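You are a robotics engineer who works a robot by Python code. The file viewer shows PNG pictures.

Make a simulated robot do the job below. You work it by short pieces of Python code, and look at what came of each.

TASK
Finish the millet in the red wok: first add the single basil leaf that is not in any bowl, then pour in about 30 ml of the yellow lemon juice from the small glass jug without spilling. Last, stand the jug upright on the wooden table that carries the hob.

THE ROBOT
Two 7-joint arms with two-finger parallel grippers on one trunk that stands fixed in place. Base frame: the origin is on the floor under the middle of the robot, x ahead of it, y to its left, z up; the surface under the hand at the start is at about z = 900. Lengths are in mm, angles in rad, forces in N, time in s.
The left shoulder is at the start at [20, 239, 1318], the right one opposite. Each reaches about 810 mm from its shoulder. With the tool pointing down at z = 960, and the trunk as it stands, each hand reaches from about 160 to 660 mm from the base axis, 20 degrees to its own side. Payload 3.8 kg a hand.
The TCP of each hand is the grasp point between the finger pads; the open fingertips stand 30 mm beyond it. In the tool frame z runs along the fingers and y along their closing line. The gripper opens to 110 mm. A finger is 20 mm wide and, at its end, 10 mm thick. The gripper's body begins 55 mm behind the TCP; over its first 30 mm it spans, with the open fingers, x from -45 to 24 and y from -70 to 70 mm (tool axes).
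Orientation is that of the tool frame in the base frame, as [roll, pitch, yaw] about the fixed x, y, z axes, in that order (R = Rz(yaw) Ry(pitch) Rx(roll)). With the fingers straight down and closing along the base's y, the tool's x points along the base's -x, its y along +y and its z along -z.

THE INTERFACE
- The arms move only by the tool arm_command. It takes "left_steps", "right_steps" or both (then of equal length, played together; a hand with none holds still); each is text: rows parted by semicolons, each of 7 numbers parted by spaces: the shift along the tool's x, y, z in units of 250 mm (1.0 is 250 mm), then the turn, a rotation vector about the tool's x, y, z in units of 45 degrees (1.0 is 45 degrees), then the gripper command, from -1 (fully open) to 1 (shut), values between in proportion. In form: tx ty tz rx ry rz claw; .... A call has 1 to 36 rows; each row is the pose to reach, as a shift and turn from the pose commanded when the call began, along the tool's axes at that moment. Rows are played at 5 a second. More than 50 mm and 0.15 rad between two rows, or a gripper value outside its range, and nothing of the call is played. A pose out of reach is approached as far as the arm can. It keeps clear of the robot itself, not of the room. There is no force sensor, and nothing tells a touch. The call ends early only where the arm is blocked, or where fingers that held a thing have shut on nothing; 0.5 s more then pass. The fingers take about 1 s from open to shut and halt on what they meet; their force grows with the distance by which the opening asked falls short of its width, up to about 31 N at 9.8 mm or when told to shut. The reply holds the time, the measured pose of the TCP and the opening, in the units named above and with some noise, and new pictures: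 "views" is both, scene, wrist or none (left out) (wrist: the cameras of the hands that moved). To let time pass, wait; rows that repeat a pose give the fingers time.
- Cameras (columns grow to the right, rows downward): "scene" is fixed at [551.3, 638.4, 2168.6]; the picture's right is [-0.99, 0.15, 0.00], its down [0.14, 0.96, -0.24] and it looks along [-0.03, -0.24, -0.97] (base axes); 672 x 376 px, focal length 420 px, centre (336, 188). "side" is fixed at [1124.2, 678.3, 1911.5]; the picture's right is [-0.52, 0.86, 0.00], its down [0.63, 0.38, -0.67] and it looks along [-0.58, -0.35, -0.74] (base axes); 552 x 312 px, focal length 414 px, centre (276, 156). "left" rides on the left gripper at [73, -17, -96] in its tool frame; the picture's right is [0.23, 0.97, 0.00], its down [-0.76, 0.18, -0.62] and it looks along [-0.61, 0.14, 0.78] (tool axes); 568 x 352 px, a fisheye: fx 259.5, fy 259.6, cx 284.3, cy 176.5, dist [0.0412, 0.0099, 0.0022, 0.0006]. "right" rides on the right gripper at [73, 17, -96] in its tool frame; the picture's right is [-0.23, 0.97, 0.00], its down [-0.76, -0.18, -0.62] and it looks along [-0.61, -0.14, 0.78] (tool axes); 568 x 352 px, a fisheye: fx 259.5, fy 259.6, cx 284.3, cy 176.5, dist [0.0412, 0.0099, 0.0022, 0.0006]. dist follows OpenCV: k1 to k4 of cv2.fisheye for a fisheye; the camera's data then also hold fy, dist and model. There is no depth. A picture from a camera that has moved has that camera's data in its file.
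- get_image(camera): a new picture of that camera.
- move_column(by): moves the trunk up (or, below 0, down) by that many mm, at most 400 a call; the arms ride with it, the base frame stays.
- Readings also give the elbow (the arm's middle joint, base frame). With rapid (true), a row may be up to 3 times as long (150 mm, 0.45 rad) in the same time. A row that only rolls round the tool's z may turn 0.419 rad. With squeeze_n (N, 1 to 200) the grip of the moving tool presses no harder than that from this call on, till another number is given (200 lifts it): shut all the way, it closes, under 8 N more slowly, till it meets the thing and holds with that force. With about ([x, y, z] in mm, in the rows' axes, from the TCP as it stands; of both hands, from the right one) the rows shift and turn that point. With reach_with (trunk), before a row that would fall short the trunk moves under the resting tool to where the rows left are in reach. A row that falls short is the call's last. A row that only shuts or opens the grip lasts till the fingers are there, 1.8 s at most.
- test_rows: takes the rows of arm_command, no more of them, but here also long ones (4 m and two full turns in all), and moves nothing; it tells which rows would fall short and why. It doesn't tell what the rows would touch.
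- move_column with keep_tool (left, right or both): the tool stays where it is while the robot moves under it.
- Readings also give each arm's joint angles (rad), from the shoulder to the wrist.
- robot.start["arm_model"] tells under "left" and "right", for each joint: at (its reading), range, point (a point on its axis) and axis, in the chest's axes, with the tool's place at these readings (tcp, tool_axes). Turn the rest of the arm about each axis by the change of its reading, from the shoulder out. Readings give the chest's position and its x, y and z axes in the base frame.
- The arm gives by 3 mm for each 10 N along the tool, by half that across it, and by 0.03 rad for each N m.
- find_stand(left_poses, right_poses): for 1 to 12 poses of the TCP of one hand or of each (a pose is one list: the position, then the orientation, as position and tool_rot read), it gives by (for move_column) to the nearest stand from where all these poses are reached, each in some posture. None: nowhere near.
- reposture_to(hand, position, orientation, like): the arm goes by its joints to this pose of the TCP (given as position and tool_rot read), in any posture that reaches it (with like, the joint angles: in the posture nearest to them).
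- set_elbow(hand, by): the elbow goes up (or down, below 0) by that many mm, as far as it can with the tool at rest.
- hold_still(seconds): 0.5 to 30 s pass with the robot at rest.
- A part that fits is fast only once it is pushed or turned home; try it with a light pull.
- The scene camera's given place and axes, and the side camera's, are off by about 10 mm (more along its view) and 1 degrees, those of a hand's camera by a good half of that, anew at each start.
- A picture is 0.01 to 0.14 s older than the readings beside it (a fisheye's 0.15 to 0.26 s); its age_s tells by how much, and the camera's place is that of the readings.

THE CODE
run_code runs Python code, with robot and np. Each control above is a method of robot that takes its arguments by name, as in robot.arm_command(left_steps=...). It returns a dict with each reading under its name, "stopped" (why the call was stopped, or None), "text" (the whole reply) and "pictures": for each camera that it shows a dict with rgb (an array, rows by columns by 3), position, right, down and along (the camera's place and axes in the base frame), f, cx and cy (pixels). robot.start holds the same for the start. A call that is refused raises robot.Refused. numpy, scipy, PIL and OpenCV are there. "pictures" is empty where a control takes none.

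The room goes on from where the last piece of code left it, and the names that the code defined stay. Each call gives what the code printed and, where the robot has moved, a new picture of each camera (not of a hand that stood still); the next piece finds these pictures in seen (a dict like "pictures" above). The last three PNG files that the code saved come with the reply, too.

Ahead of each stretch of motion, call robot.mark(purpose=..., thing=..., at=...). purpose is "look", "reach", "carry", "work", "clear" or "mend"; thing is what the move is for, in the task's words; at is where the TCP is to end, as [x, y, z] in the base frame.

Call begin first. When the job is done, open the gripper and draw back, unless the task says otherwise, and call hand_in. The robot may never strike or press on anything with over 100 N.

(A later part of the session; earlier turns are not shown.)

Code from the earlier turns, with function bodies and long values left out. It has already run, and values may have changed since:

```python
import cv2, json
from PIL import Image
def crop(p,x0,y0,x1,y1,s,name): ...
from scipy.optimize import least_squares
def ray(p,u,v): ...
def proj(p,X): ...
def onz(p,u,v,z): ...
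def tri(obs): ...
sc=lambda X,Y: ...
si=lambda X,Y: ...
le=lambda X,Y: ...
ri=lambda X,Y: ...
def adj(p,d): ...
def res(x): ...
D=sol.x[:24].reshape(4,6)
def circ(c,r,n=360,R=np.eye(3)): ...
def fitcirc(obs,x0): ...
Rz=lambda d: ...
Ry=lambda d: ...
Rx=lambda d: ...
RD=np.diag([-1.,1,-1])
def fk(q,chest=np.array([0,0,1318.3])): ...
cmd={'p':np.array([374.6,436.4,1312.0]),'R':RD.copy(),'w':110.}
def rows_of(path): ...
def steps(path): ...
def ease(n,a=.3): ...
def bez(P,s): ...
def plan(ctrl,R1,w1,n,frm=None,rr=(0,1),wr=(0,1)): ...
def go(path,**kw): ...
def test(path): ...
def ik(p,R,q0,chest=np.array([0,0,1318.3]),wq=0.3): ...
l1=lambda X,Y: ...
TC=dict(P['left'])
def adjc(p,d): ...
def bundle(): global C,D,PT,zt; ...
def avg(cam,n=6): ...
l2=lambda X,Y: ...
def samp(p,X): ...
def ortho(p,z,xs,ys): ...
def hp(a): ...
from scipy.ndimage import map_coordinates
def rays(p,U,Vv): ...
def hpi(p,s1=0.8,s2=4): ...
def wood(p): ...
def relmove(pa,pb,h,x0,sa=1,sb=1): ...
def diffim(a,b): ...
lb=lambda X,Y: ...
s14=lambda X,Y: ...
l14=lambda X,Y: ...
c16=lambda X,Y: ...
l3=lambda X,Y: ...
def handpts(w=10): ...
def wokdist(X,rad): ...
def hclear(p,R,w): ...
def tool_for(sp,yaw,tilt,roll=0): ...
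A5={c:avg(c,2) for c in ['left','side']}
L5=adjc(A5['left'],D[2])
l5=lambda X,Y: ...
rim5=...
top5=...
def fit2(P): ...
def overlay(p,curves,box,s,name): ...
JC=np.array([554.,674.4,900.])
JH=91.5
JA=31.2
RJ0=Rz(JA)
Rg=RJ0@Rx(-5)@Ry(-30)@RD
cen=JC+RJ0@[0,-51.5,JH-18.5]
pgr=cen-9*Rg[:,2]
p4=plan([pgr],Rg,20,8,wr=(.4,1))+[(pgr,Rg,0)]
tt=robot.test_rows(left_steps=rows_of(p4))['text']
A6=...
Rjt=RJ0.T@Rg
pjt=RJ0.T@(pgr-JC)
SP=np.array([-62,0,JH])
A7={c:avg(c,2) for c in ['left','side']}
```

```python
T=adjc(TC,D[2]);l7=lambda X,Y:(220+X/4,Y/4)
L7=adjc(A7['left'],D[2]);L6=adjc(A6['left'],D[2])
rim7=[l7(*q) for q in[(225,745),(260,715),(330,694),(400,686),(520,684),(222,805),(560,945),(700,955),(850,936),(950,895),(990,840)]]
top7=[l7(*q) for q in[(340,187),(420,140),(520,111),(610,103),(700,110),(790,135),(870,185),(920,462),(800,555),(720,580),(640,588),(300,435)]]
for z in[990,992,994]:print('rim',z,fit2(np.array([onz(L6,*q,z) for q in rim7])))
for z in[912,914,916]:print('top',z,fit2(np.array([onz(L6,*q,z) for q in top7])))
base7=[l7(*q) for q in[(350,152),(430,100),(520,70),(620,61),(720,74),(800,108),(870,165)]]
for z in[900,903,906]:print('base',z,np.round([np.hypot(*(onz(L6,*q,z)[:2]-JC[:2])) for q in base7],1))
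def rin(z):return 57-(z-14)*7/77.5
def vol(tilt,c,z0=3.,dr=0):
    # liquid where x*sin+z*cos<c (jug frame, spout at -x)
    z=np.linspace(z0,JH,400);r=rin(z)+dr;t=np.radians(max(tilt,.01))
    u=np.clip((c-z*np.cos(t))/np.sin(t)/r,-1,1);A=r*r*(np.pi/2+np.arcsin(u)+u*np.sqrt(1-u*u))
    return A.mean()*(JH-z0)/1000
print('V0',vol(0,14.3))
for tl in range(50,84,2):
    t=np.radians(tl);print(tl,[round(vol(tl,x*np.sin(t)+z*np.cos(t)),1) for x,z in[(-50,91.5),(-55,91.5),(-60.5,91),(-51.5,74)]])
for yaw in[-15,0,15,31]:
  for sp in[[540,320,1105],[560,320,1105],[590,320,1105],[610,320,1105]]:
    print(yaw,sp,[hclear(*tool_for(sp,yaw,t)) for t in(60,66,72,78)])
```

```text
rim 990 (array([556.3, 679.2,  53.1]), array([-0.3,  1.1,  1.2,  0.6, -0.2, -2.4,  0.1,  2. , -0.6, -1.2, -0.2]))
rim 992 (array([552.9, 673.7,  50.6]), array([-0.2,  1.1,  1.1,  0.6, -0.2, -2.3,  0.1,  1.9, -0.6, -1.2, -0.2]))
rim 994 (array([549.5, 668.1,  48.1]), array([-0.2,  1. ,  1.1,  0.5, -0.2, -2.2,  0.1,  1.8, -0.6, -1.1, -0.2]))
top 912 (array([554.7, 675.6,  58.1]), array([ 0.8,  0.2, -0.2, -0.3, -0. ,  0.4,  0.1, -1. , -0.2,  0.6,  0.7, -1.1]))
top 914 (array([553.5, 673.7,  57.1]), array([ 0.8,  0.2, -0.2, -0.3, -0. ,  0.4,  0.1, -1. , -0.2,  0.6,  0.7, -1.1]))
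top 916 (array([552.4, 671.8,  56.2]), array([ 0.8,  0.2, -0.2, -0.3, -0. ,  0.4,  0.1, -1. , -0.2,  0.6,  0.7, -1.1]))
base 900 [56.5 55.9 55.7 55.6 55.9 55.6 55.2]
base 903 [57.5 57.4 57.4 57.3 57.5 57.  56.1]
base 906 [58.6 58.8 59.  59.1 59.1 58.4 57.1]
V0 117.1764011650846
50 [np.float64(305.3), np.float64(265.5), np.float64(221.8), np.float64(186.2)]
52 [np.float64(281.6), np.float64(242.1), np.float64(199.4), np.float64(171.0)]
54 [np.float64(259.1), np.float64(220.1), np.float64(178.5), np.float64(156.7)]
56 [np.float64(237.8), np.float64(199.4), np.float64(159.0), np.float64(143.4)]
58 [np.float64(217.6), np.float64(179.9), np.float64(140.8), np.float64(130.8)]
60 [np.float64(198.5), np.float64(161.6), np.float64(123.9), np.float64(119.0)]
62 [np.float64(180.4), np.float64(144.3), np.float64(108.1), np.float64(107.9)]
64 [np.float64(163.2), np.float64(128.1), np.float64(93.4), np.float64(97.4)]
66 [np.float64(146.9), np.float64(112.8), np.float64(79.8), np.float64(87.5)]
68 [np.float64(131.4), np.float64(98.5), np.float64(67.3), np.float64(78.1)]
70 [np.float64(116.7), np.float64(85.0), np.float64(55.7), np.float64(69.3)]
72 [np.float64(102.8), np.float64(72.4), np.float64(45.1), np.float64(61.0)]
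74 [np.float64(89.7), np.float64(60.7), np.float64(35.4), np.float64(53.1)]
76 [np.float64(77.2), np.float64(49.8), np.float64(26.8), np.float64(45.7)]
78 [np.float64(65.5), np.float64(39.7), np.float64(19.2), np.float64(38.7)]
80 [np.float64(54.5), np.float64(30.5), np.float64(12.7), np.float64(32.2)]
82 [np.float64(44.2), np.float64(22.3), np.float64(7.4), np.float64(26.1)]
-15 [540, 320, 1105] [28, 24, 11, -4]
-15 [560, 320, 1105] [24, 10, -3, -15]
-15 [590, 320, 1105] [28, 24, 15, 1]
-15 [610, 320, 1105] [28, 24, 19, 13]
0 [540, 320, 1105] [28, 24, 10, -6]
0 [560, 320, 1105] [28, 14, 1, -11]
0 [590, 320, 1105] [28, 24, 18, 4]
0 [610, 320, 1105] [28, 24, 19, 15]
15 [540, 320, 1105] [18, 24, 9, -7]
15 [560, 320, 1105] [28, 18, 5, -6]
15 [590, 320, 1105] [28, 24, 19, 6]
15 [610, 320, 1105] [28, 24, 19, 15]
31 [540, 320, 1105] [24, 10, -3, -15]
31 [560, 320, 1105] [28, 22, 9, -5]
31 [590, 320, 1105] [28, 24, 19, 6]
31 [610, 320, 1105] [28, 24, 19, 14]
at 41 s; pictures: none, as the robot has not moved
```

```python
JP=np.vstack([circ([0,0,0],61,24),circ([0,0,JH],54,24),[[102,0,z] for z in(30,60,85)],[[-64,0,JH]]])
def jugpose(p,R):
    RJ=R@Rjt.T;return p-RJ@pjt,RJ
def jclear(p,R,w):
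    o,RJ=jugpose(p,R);return round(wokdist(o+JP@RJ.T,0))
o,RJ=jugpose(cmd['p'],cmd['R']);sp0=o+RJ@SP;print(sp0)
sm=lambda s,a,b:(lambda t:t*t*(3-2*t))(np.clip((s-a)/(b-a),0,1))
n=34;E=np.r_[ease(28),np.ones(6)]
p5=[]
for i,s in enumerate(E):
    t=(i+1)/n;k=sm(t,.42,1)
    sp=bez([sp0,sp0+[0,-10,130],[530,520,1215],[590,340,1190],[600,315,1170]],s)-[0,0,48*k]
    p5.append(tool_for(sp,JA*(1-sm(s,.05,.95)),52*k))
print([hclear(*a) for a in p5]);print([jclear(*a) for a in p5],steps(p5))
tt=robot.test_rows(left_steps=rows_of(p5+[tool_for([600,315,1110],0,78)]))['text'];print(tt)
if 'every row' in tt and min(jclear(*a) for a in p5)>25 and min(hclear(*a) for a in p5)>25:
    robot.mark(purpose='carry',thing='small glass jug',at=p5[-1][0].round(0).tolist())
    r=go(p5)
```

```text
[ 496.96741587  636.28232542 1051.5       ]
[79, 80, 81, 85, 90, 98, 106, 115, 113, 104, 96, 91, 89, 72, 72, 87, 100, 104, 103, 101, 100, 98, 96, 90, 83, 76, 70, 65, 60, 55, 52, 49, 48, 47]
[129, 129, 129, 128, 122, 113, 102, 89, 75, 79, 63, 48, 39, 33, 33, 36, 36, 35, 37, 37, 35, 35, 35, 34, 35, 35, 35, 35, 34, 35, 35, 35, 35, 36] (np.float64(27.040246526780187), 0.06888312025007909)
every row is in reach
t 51.9 stopped None pos [644.6, 263.8, 1162.0] err [ 0.7 -0.4  1.3] roterr deg [ 0.06  0.26 -0.04] w 6.9 q [0.806, 0.771, -0.888, 1.681, -0.098, -0.67, 1.213] elbow [209.0, 447.9, 1158.6] chest [0.7, -0.5, 1318.6]
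at 52 s; pictures: scene, left, side
```

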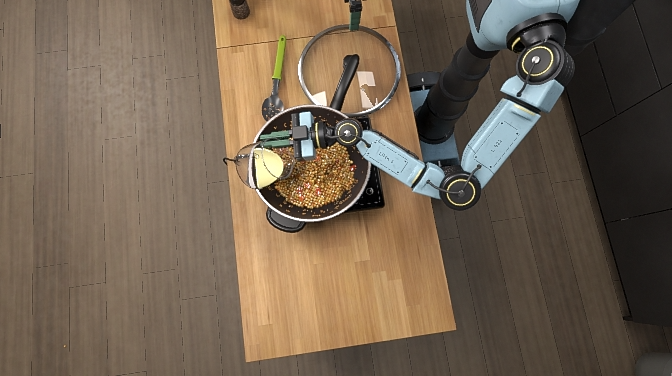

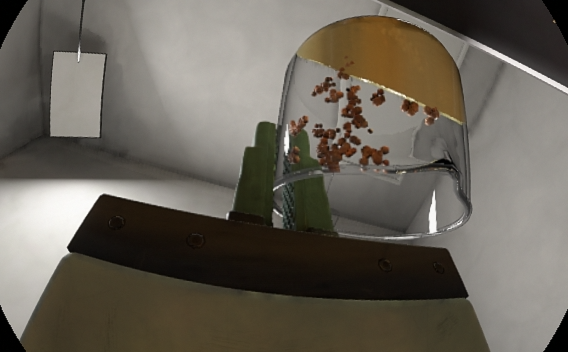

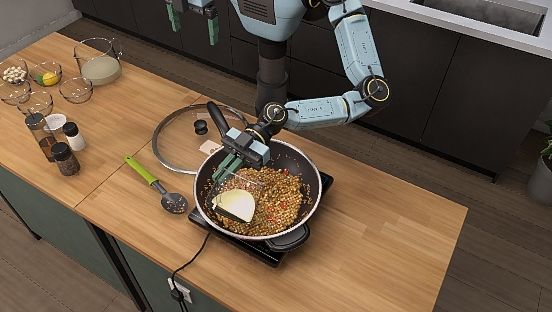

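```python
A8={c:avg(c,2) for c in ['left']}
# camera in jug frame (from the view with the jug still on the table)
JC6=np.array([553.7,674.2,900.])
CJ=dict(L6);CJ['position']=RJ0.T@(L6['position']-JC6)
for k in['right','down','along']:CJ[k]=RJ0.T@L6[k]
print(CJ['position'])
def upj(p):
    L=adjc(p,D[2]);return sum(L[k][2]*CJ[k] for k in['right','down','along'])
def edge(p,cols):
    a=p['rgb'].astype(float);sat=(a[...,0]+a[...,1]-2*a[...,2])/(a.sum(2)+20)
    brown=(a[...,0]-a[...,1])/(a[...,0]+a[...,1]+10)
    out=[]
    for u in cols:
        s=sat[:,u];m=s>0.22
        v0=next((v for v in range(15,150) if m[v:v+5].all()),None)
        if v0 is None:continue
        v=next((v for v in range(v0,200) if not m[v]),None)
        if v is None:continue
        if brown[v-3:v+3,u].max()>0.22:continue
        out.append((u+.5,v-.5+(s[v-1]-.22)/(s[v-1]-s[v])))
    return np.array(out)
def hitwall(uv,far=False):
    d=rays(CJ,uv[:,0],uv[:,1]);o=CJ['position'];k=7/77.5;r0=rin(o[2])
    a=d[:,0]**2+d[:,1]**2-(k*d[:,2])**2;b=2*(o[0]*d[:,0]+o[1]*d[:,1]+r0*k*d[:,2]);c=o[0]**2+o[1]**2-r0**2
    t=(-b+(1 if far else -1)*np.sqrt(np.maximum(b*b-4*a*c,0)))/(2*a);return o+d*t[:,None]
def surf(n,c):
    a=np.linspace(0,2*np.pi,240);k=7/77.5;h=n[0]*np.cos(a)+n[1]*np.sin(a)
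    z=(c-rin(0)*h)/(n[2]-k*h);X=np.c_[rin(z)*np.cos(a),rin(z)*np.sin(a),z];return X[(z>3)&(z<JH)]
def gauge(p,name=None,cols=range(300,440,2)):
    n=upj(p);uv=edge(p,cols);X=hitwall(uv);cs=X@n;c=np.median(cs);tl=np.degrees(np.arccos(n[2]))
    if name:
        q=dict(CJ);q['rgb']=p['rgb'];overlay(q,[(surf(n,c),(0,0,255)),(X,(255,0,0)),(circ([0,0,JH],51.2,90),(0,255,0)),(circ([0,0,3],58,90),(0,255,255))],(260,0,540,250),5,name)
    return round(tl,2),round(c,2),round(vol(tl,c),1),len(cs),np.percentile(cs,[10,90]).round(2)
print(upj(A8['left']),gauge(A8['left'],'a.png'))
crop(seen['side'],190,110,330,250,7,'b.png');crop(seen['scene'],215,100,380,235,7,'c.png')
```

```text
[-117.833708    -60.49819338  132.79750941]
[ 0.78656676 -0.00396296  0.61749253] (np.float64(51.87), np.float64(-5.08), np.float64(99.2), 62, array([-6. , -3.9]))
at 56 s; pictures: a.png, b.png, c.png
```

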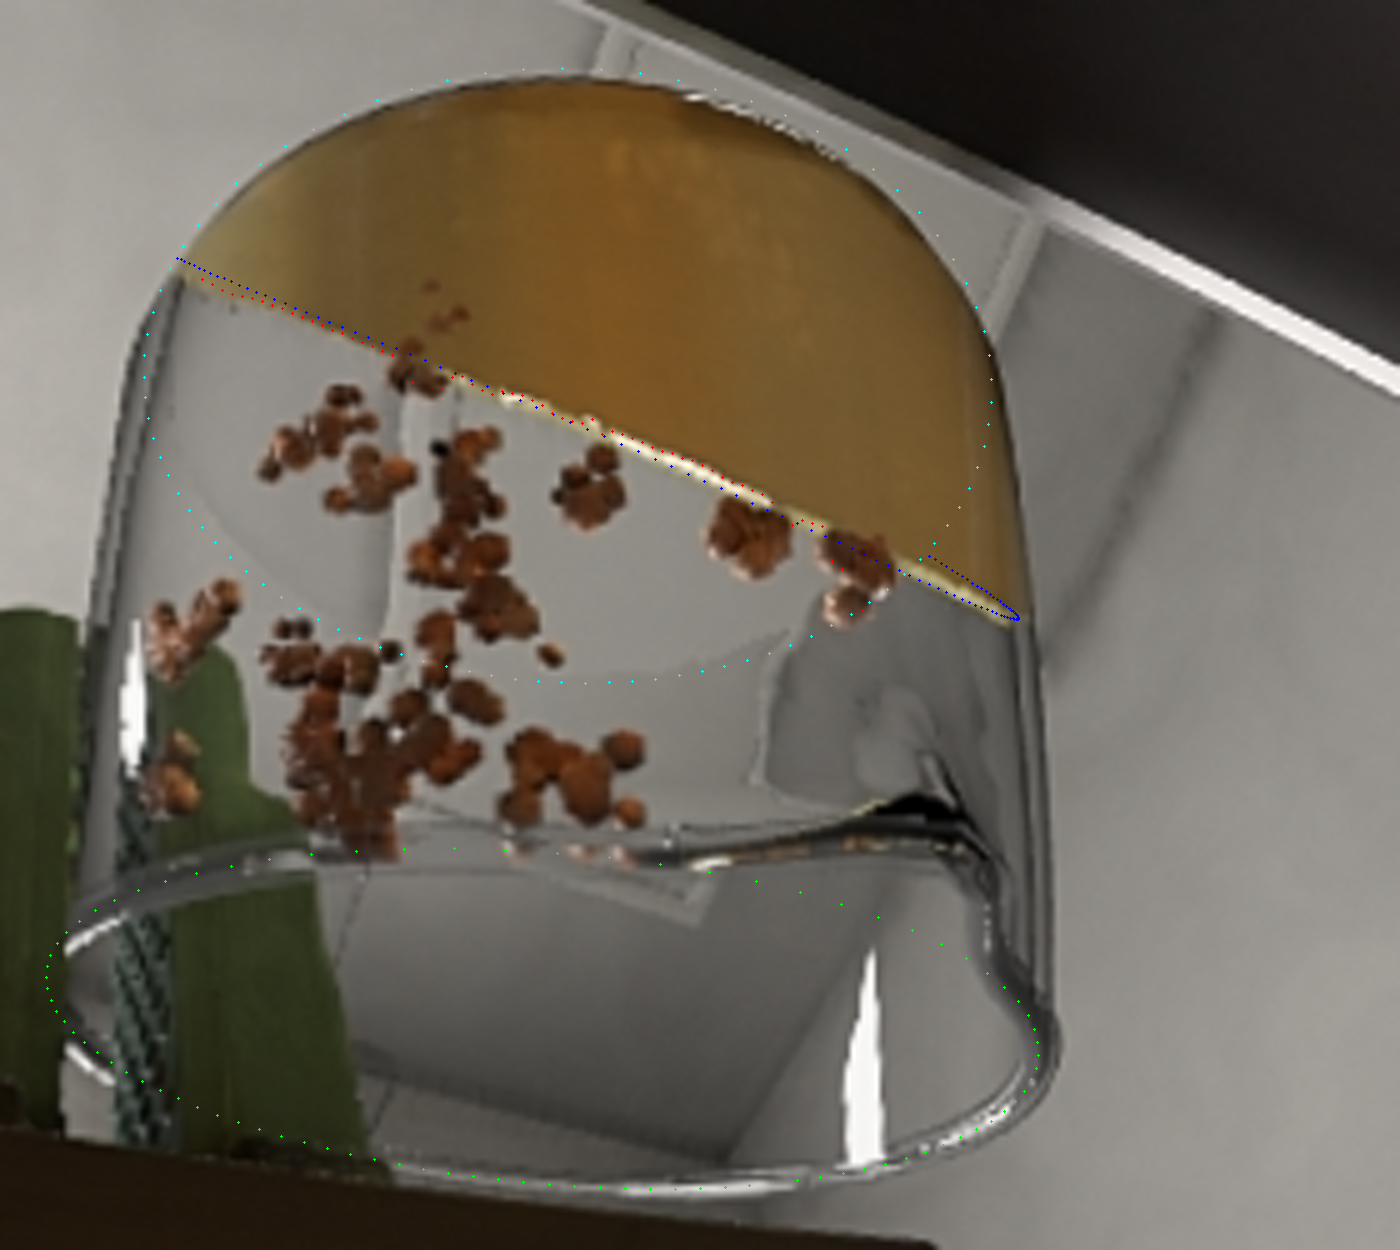

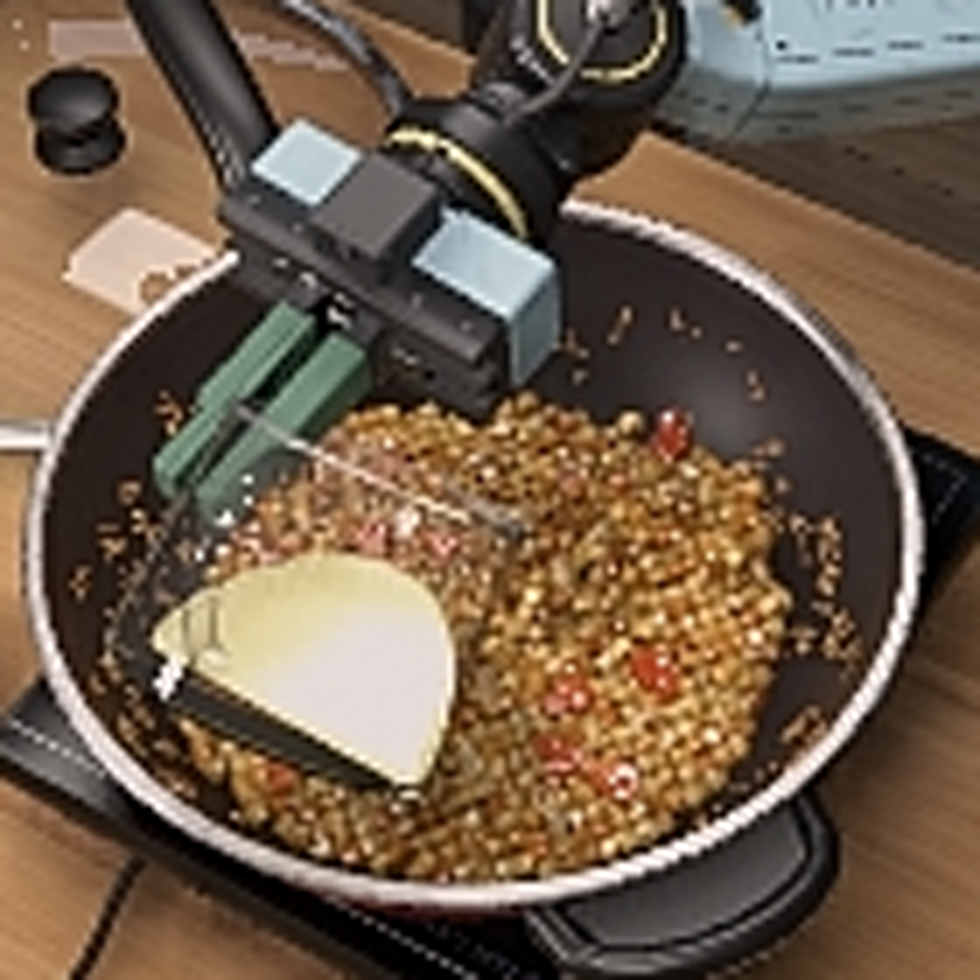

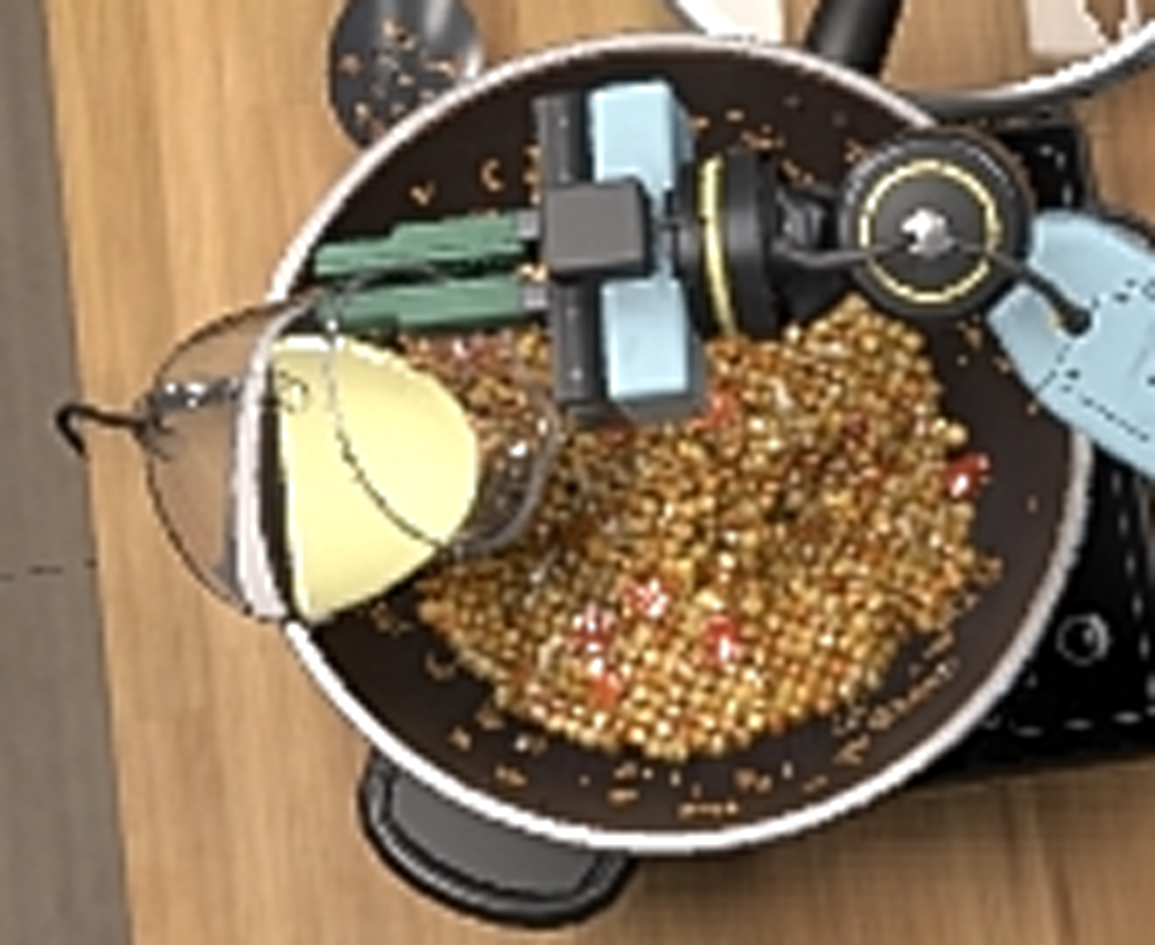

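```python
robot.mark(purpose='work',thing='lemon juice from the small glass jug',at=tool_for([600,315,1112],0,70)[0].round(0).tolist())
cur={'t':52.,'sp':np.array([600,315,1122.])}
def tilt_path(t1,n,sp1=None):
    sp1=cur['sp'] if sp1 is None else np.array(sp1,float)
    pth=[tool_for(cur['sp']+(sp1-cur['sp'])*s,0,cur['t']+(t1-cur['t'])*s) for s in ease(n,.4)]
    cur.update(t=t1,sp=sp1);return pth
r=go(tilt_path(62,10,[600,315,1112]),views='wrist')
print(gauge(r['pictures']['left']))
A9=avg('left',2);print(gauge(A9,'a.png'),gauge(A9,None,range(300,335)),gauge(A8['left'],None,range(300,335)))
```

```text
t 58.3 stopped None pos [637.9, 265.1, 1156.9] err [ 1.4  0.9 -0.8] roterr deg [ 0.11  0.04 -0.04] w 6.9 q [0.63, 0.696, -0.726, 1.665, -0.473, -0.545, 1.368] elbow [189.9, 431.2, 1122.4] chest [0.7, -0.4, 1318.6]
(np.float64(62.18), np.float64(-13.78), np.float64(89.7), 63, array([-14.59, -11.24]))
(np.float64(62.13), np.float64(-13.47), np.float64(91.3), 65, array([-14.28, -11.04])) (np.float64(62.13), np.float64(-11.48), np.float64(103.7), 35, array([-12.17, -10.64])) (np.float64(51.87), np.float64(-4.46), np.float64(103.0), 35, array([-4.53, -3.93]))
at 59 s; pictures: scene, left, side, a.png
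```

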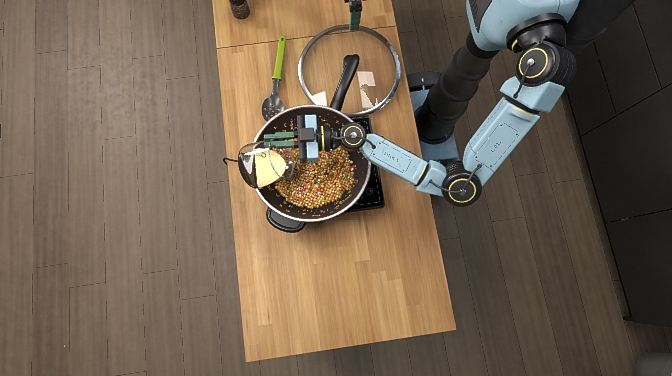

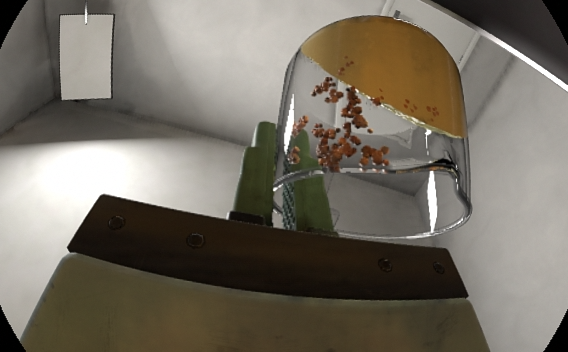

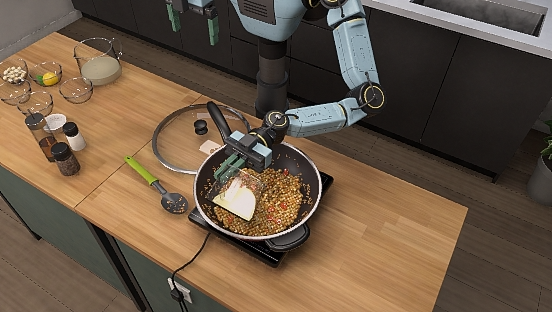

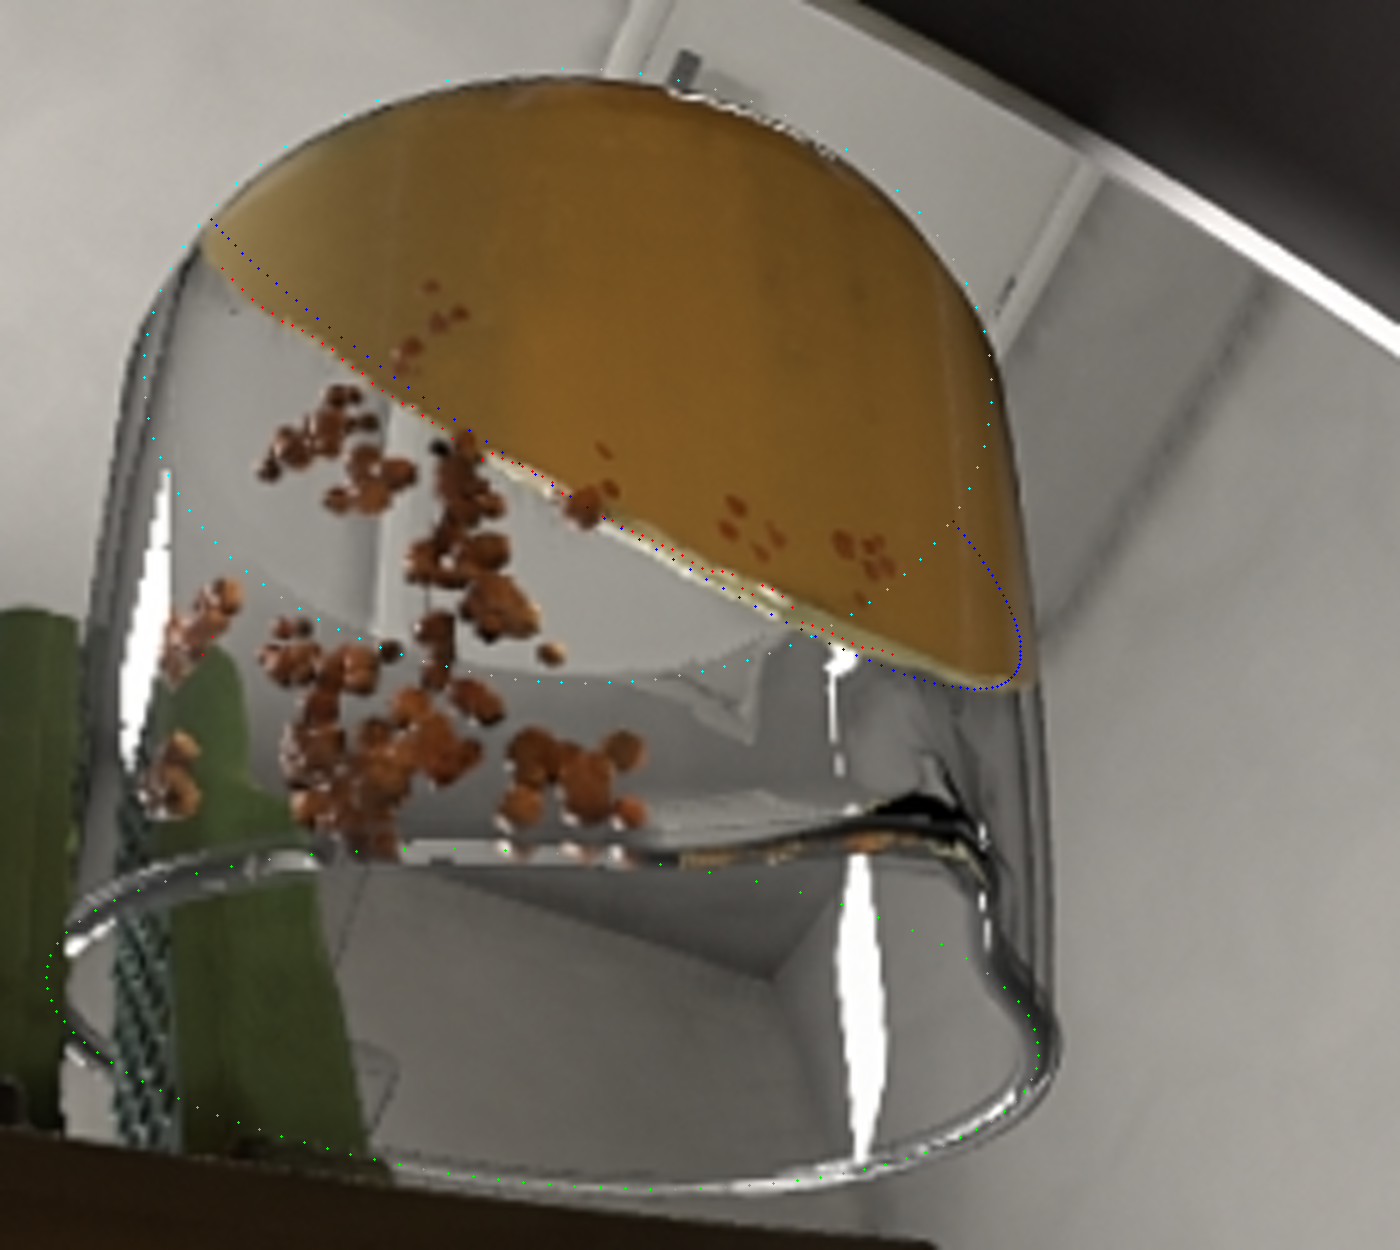

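```python
S9=dict(seen)
def cone(o,d,dr):
    k=7/77.5;r0=rin(o[...,2])+dr
    a=d[:,0]**2+d[:,1]**2-(k*d[:,2])**2;b=2*(o[...,0]*d[:,0]+o[...,1]*d[:,1]+r0*k*d[:,2]);c=o[...,0]**2+o[...,1]**2-r0**2
    t=(-b-np.sqrt(np.maximum(b*b-4*a*c,0)))/(2*a);return o+d*t[:,None]
def hitref(uv,th=2.2):
    d=rays(CJ,uv[:,0],uv[:,1]);X=cone(CJ['position'],d,th)
    N=np.c_[X[:,:2]/np.linalg.norm(X[:,:2],axis=1)[:,None],np.full(len(X),7/77.5)];N/=np.linalg.norm(N,axis=1)[:,None]
    ci=-(d*N).sum(1);e=1/1.5;d2=e*d+(e*ci-np.sqrt(1-e*e*(1-ci**2)))[:,None]*N
    return cone(X,d2,0)
def profile(p,name=None):
    n=upj(p);U,Vv=np.meshgrid(np.arange(296,466,.5),np.arange(25,165,.25));uv=np.c_[U.ravel(),Vv.ravel()]
    X=hitref(uv);c=X@n;az=np.degrees(np.arctan2(-X[:,1],-X[:,0]))
    col=np.stack([map_coordinates(p['rgb'][...,i].astype(float),[uv[:,1]-.5,uv[:,0]-.5],order=1) for i in range(3)],1)
    tl=np.degrees(np.arccos(n[2]));out=[]
    sat=(col[:,0]+col[:,1]-2*col[:,2])/(col.sum(1)+20)
    for a0 in range(0,70,8):
        m=(az>a0)&(az<a0+8)&(X[:,2]>7);cb=np.arange(-40,5,.25);idx=np.digitize(c[m],cb);s=np.array([np.percentile(sat[m][idx==i+1],40) if (idx==i+1).sum()>3 else np.nan for i in range(len(cb))])
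        res=[]
        for th in(.3,.1):
            i=next((i for i in range(1,len(cb)) if s[i-1]>th and s[i]<=th),None)
            res.append(np.nan if i is None else cb[i-1]+.125+.25*(s[i-1]-th)/(s[i-1]-s[i]))
        out.append(res)
    out=np.array(out);print('tilt %.2f'%tl,'inner',np.round([vol(tl,x) for x in out[:,0]],0),'outer',np.round([vol(tl,x) for x in out[:,1]],0));return tl,out
profile(A8['left']);profile(A9)
def area(p,cam,seed,z):
    a=p['rgb'].astype(np.float32);g=cv2.resize(a,None,fx=4,fy=4,interpolation=cv2.INTER_LINEAR)
    m=((g[...,1]>165)&(g[...,2]>105)).astype(np.uint8);m=cv2.morphologyEx(m,cv2.MORPH_OPEN,cv2.getStructuringElement(cv2.MORPH_ELLIPSE,(13,13)))
    n,lab=cv2.connectedComponents(cv2.morphologyEx(m,cv2.MORPH_CLOSE,np.ones((7,7),np.uint8)));l=lab[int(seed[1]*4),int(seed[0]*4)];vv,uu=np.nonzero(lab==l)
    h=cv2.convexHull(np.c_[uu,vv].astype(np.int32))[:,0];X=np.array([onz(C[cam],(u+.5)/4,(v+.5)/4,z) for u,v in h])
    return round(cv2.contourArea(X[:,:2].astype(np.float32))),X[:,0].min().round(1),X[:,0].max().round(1),np.ptp(X[:,1]).round(1)
print(area(S9['side'],'side',(238,202),1111),area(S9['scene'],'scene',(270,165),1111))
for c in(-14,-13,-12,-11):print(c,vol(62.1,c),(vol(62.1,c+.5)-vol(62.1,c-.5))*1000)
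crop(S9['side'],200,150,280,235,12,'b.png')
```

```text
tilt 51.87 inner [ 98.  96.  97.  99. 103. 104.  22. 102.  nan] outer [117. 134. 101. 107. 110. 109. 109. 110.  60.]
tilt 62.13 inner [ 86.  87.  89.  92.  98.  99.  99. 103.  nan] outer [ 94.  95.  95.  99. 102. 103. 104. 110.  73.]
(7040, np.float64(613.4), np.float64(701.1), np.float64(104.2)) (8175, np.float64(618.3), np.float64(729.3), np.float64(105.6))
-14 88.05723034214007 5856.817029712289
-13 94.02262330494868 6074.186026051123
-12 100.20580764769635 6292.374204907674
-11 106.6075493114799 6511.272750684128
at 59 s; pictures: b.png
```

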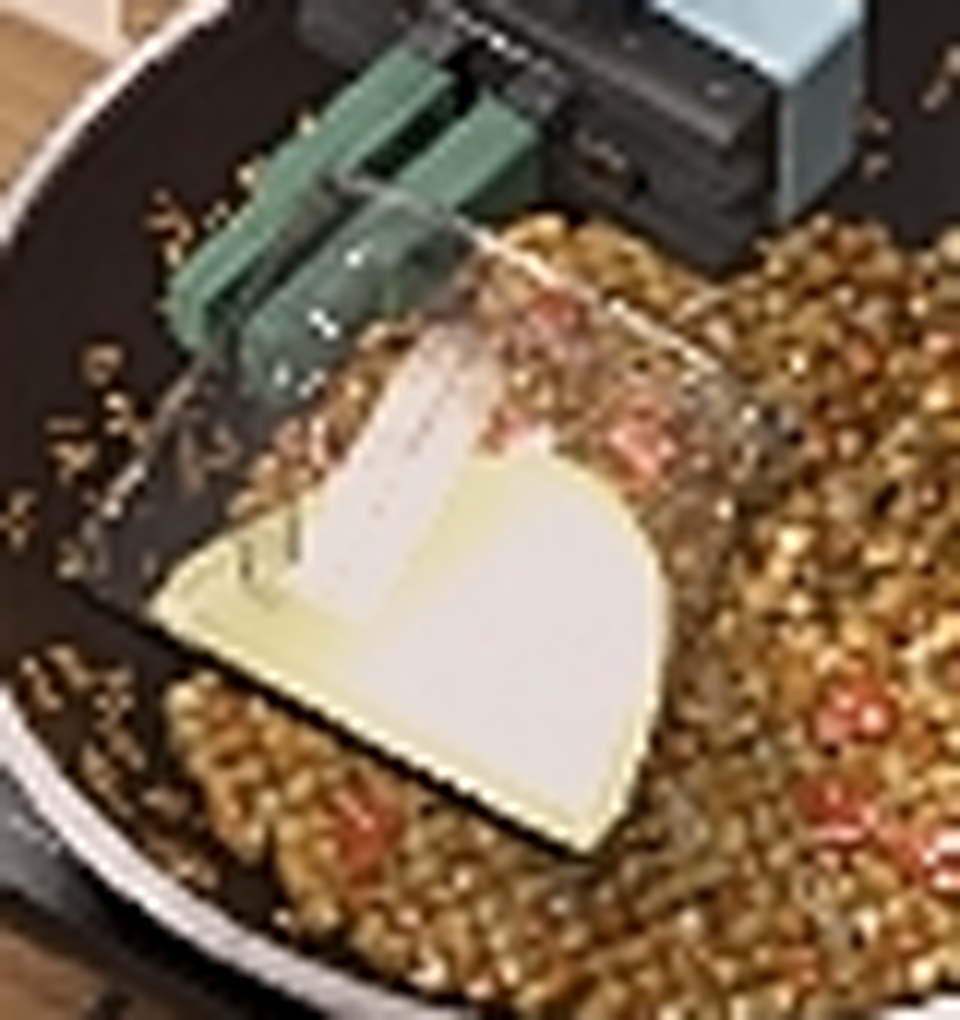

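```python
r=go(tilt_path(67,8),views='both')
B1=r['pictures']
A10=avg('left',1)
profile(B1['left']);profile(A10)
crop(np.hstack([B1['left']['rgb'][0:250,260:568],A10['rgb'][0:250,260:568]]),0,0,616,250,3,'a.png')
```

```text
t 64.6 stopped None pos [632.1, 263.4, 1160.1] err [-0.2 -0.8 -0.6] roterr deg [ 0.02  0.07 -0.04] w 6.9 q [0.567, 0.656, -0.654, 1.656, -0.67, -0.489, 1.473] elbow [182.8, 419.6, 1106.0] chest [1.2, -1.3, 1319.1]
tilt 67.10 inner [ 98.  92.  92.  90.  99.  97.  40. 103.  nan] outer [104.  95.  98.  93. 136. 101. 110. 111. 111.]
tilt 67.09 inner [94. 89. 90. 91. 99. 96. 99. 80. nan] outer [ 96.  91.  94.  93. 136. 102. 105. 106. 105.]
at 65 s; pictures: scene, left, side, a.png
```

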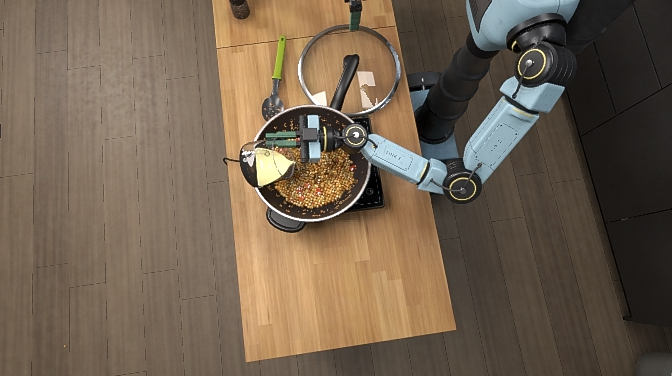

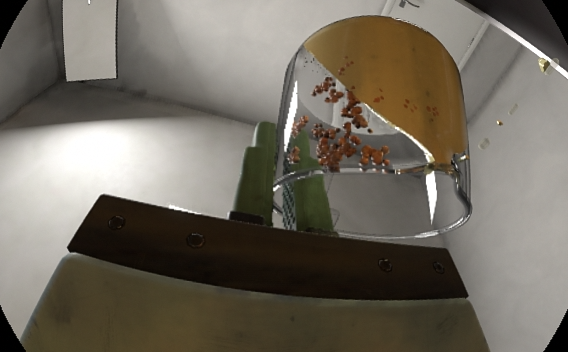

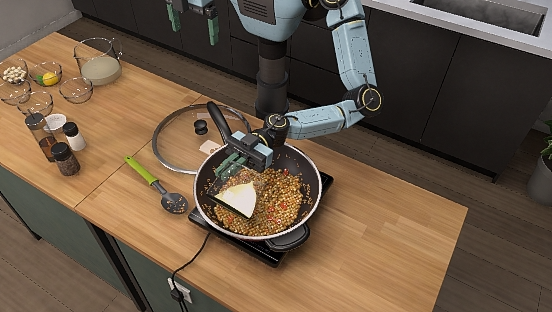

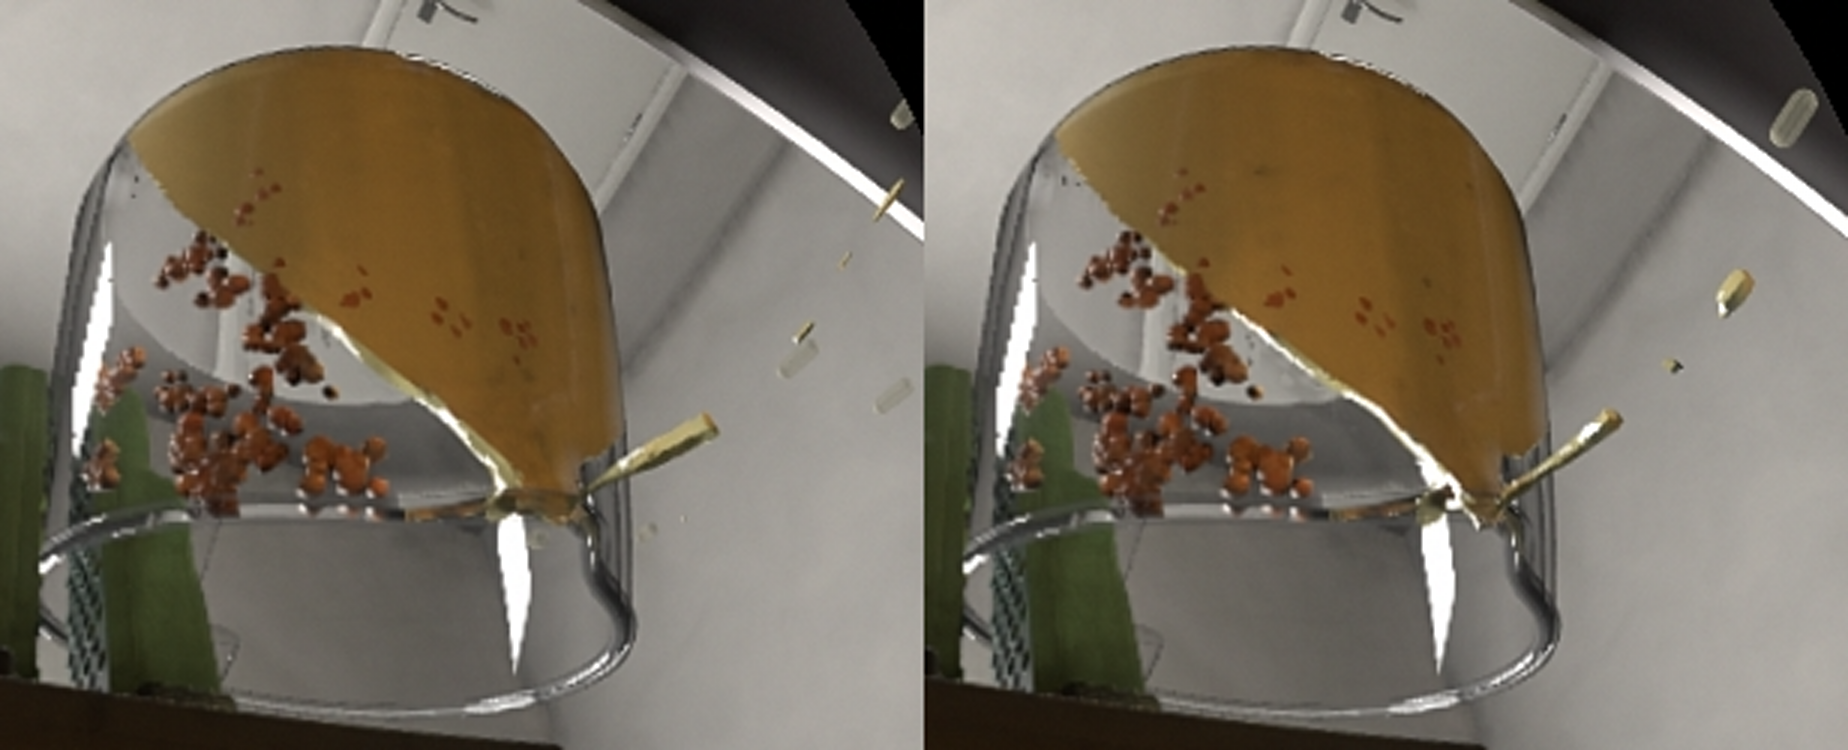

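```python
A11=avg('left',1)
r=go(tilt_path(70,8),views='both')
B2=r['pictures']
A12=avg('left',1)
for p in(A11,B2['left'],A12):profile(p)
crop(np.hstack([A11['rgb'][0:250,260:568],A12['rgb'][0:250,260:568]]),0,0,616,250,3,'a.png')
crop(B2['side'],190,110,330,250,7,'b.png')
```

```text
t 71.6 stopped None pos [629.8, 264.6, 1162.5] err [0.  0.4 0.1] roterr deg [ 0.15  0.05 -0.14] w 6.9 q [0.522, 0.613, -0.588, 1.644, -0.799, -0.442, 1.525] elbow [177.5, 412.5, 1096.0] chest [1.3, -1.4, 1319.1]
tilt 67.09 inner [88. 83. 82. 83. 87. 87. 91. 89. nan] outer [ 93.  87.  85.  85. 136.  91.  96.  97.  82.]
tilt 70.18 inner [81. 73. 71. 72. 76. 77. 76. nan nan] outer [89. 75. 73. 76. 81. 81. 81. 81. nan]
tilt 70.30 inner [82. 75. 75. 77. 78. 79. 81. 76. nan] outer [ 83.  77.  77.  79. 120.  82.  86.  91.  nan]
Traceback (most recent call last):
  File "code33", line 8, in <module>
    crop(B2['side'],190,110,330,250,7,'b.png')
         ~~^^^^^^^^
KeyError: 'side'
at 72 s; pictures: scene, left, side, a.png
```

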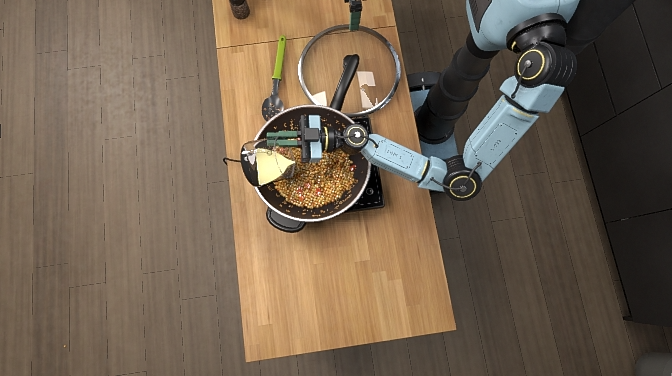

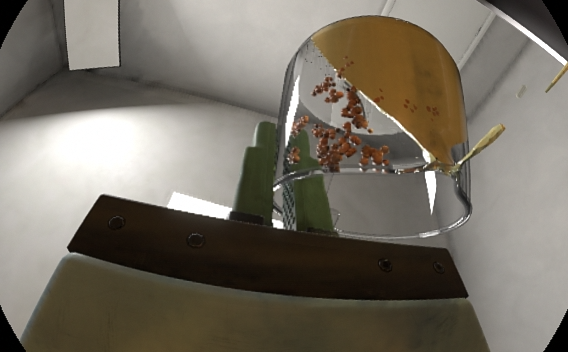

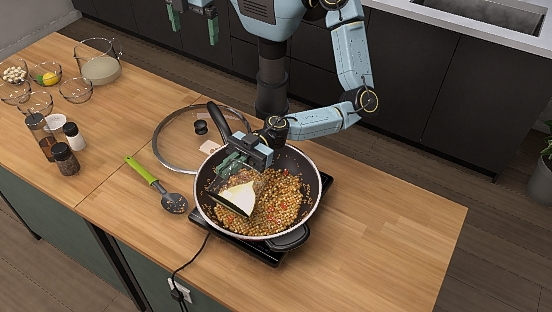

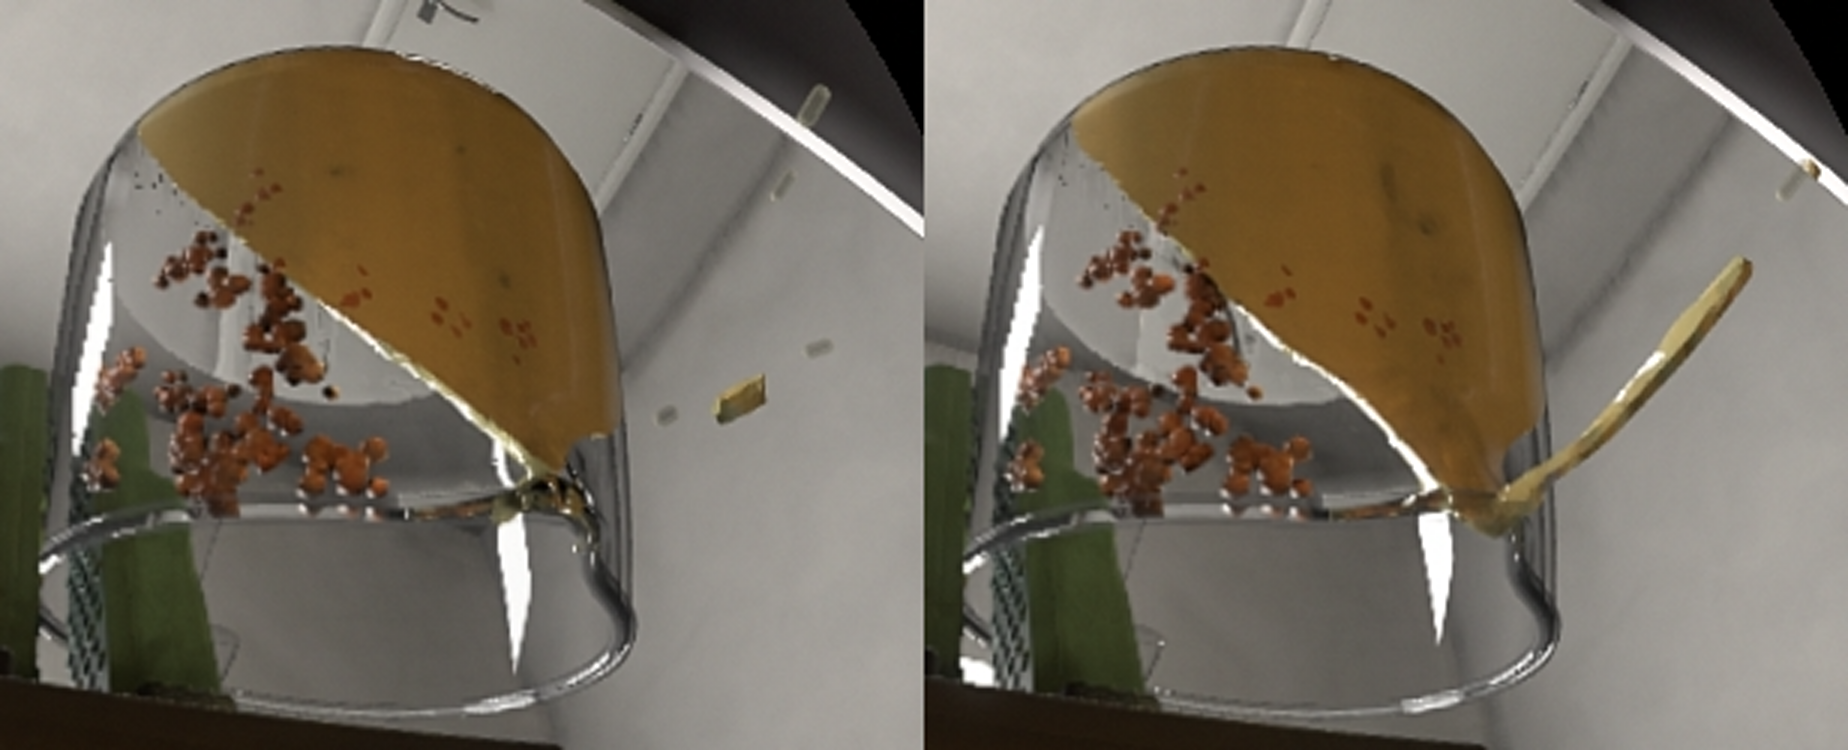

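```python
def left_ml(p):
    tl,o=profile(p);v=np.array([vol(tl,x) for x in o[1:7,0]]);return float(np.nanmedian(np.array([88,89,92,98,99,100])-v))
A13=avg('left',1);out=left_ml(A13);print('out',out)
if out>=27:
    r=go(tilt_path(62,6),views='wrist')
    print(left_ml(r['pictures']['left']))
crop(A13,260,0,568,250,4,'a.png')
```

```text
tilt 70.29 inner [72. 66. 65. 66. 69. 72. 73. nan nan] outer [78. 68. 67. 70. 73. 77. 78. 78. nan]
out 26.139027273166292
at 76 s; pictures: a.png
```

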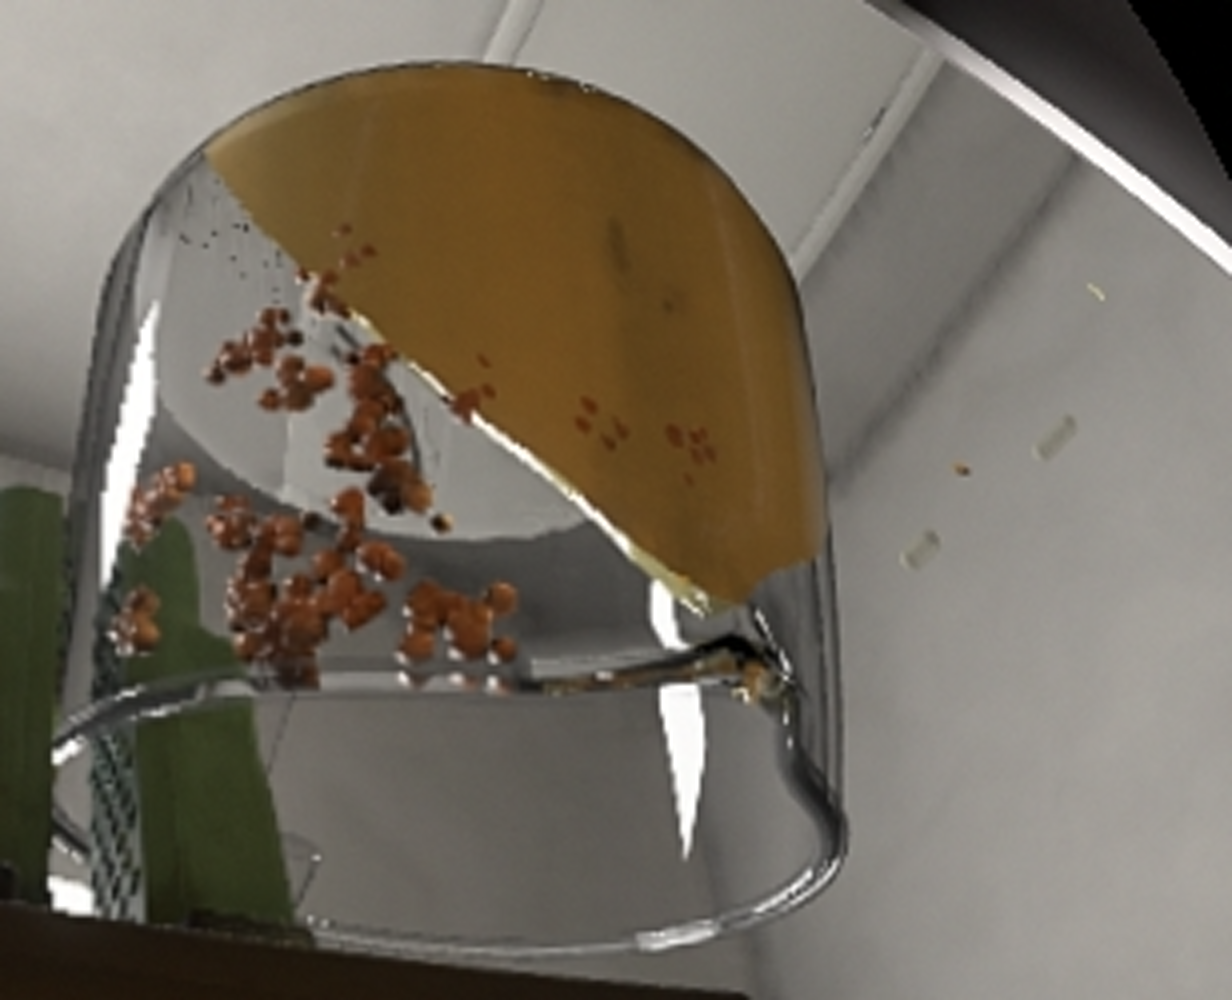

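```python
A14=avg('left',1);out=left_ml(A14);print('out',out)
pth=[]
if out<28.5:
    pth=tilt_path(70+min(.9,(30-out)/5.5+.2),3);pth+=[pth[-1]]*6
pth+=tilt_path(62,7)
r=go(pth,views='wrist')
print(left_ml(r['pictures']['left']))
A15=avg('left',1);print(left_ml(A15))
crop(np.hstack([A9['rgb'][0:250,260:520],A15['rgb'][0:250,260:520]]),0,0,520,250,3,'a.png')
```

```text
tilt 70.29 inner [72. 66. 65. 67. 69. 71. 42. nan nan] outer [74. 68. 66. 70. 73. 76. 78. 78. nan]
out 26.82586328758007
t 83.2 stopped None pos [636.0, 264.9, 1158.9] err [-0.5  0.7  1.2] roterr deg [-0.11 -0.14 -0.04] w 6.9 q [0.634, 0.702, -0.733, 1.67, -0.476, -0.55, 1.381] elbow [191.3, 430.4, 1122.5] chest [1.3, -1.4, 1319.1]
tilt 62.43 inner [63. 61. 61. 62. 65. 69. 69. 70. nan] outer [71. 63. 63. 68. 73. 72. 74. 77. nan]
30.088767240887268
tilt 62.44 inner [66. 80. 66. 66. 70. 72. 73. nan nan] outer [72. 84. 67. 68. 75. 76. 77. 79. nan]
26.634607127134814
at 84 s; pictures: scene, left, side, a.png
```

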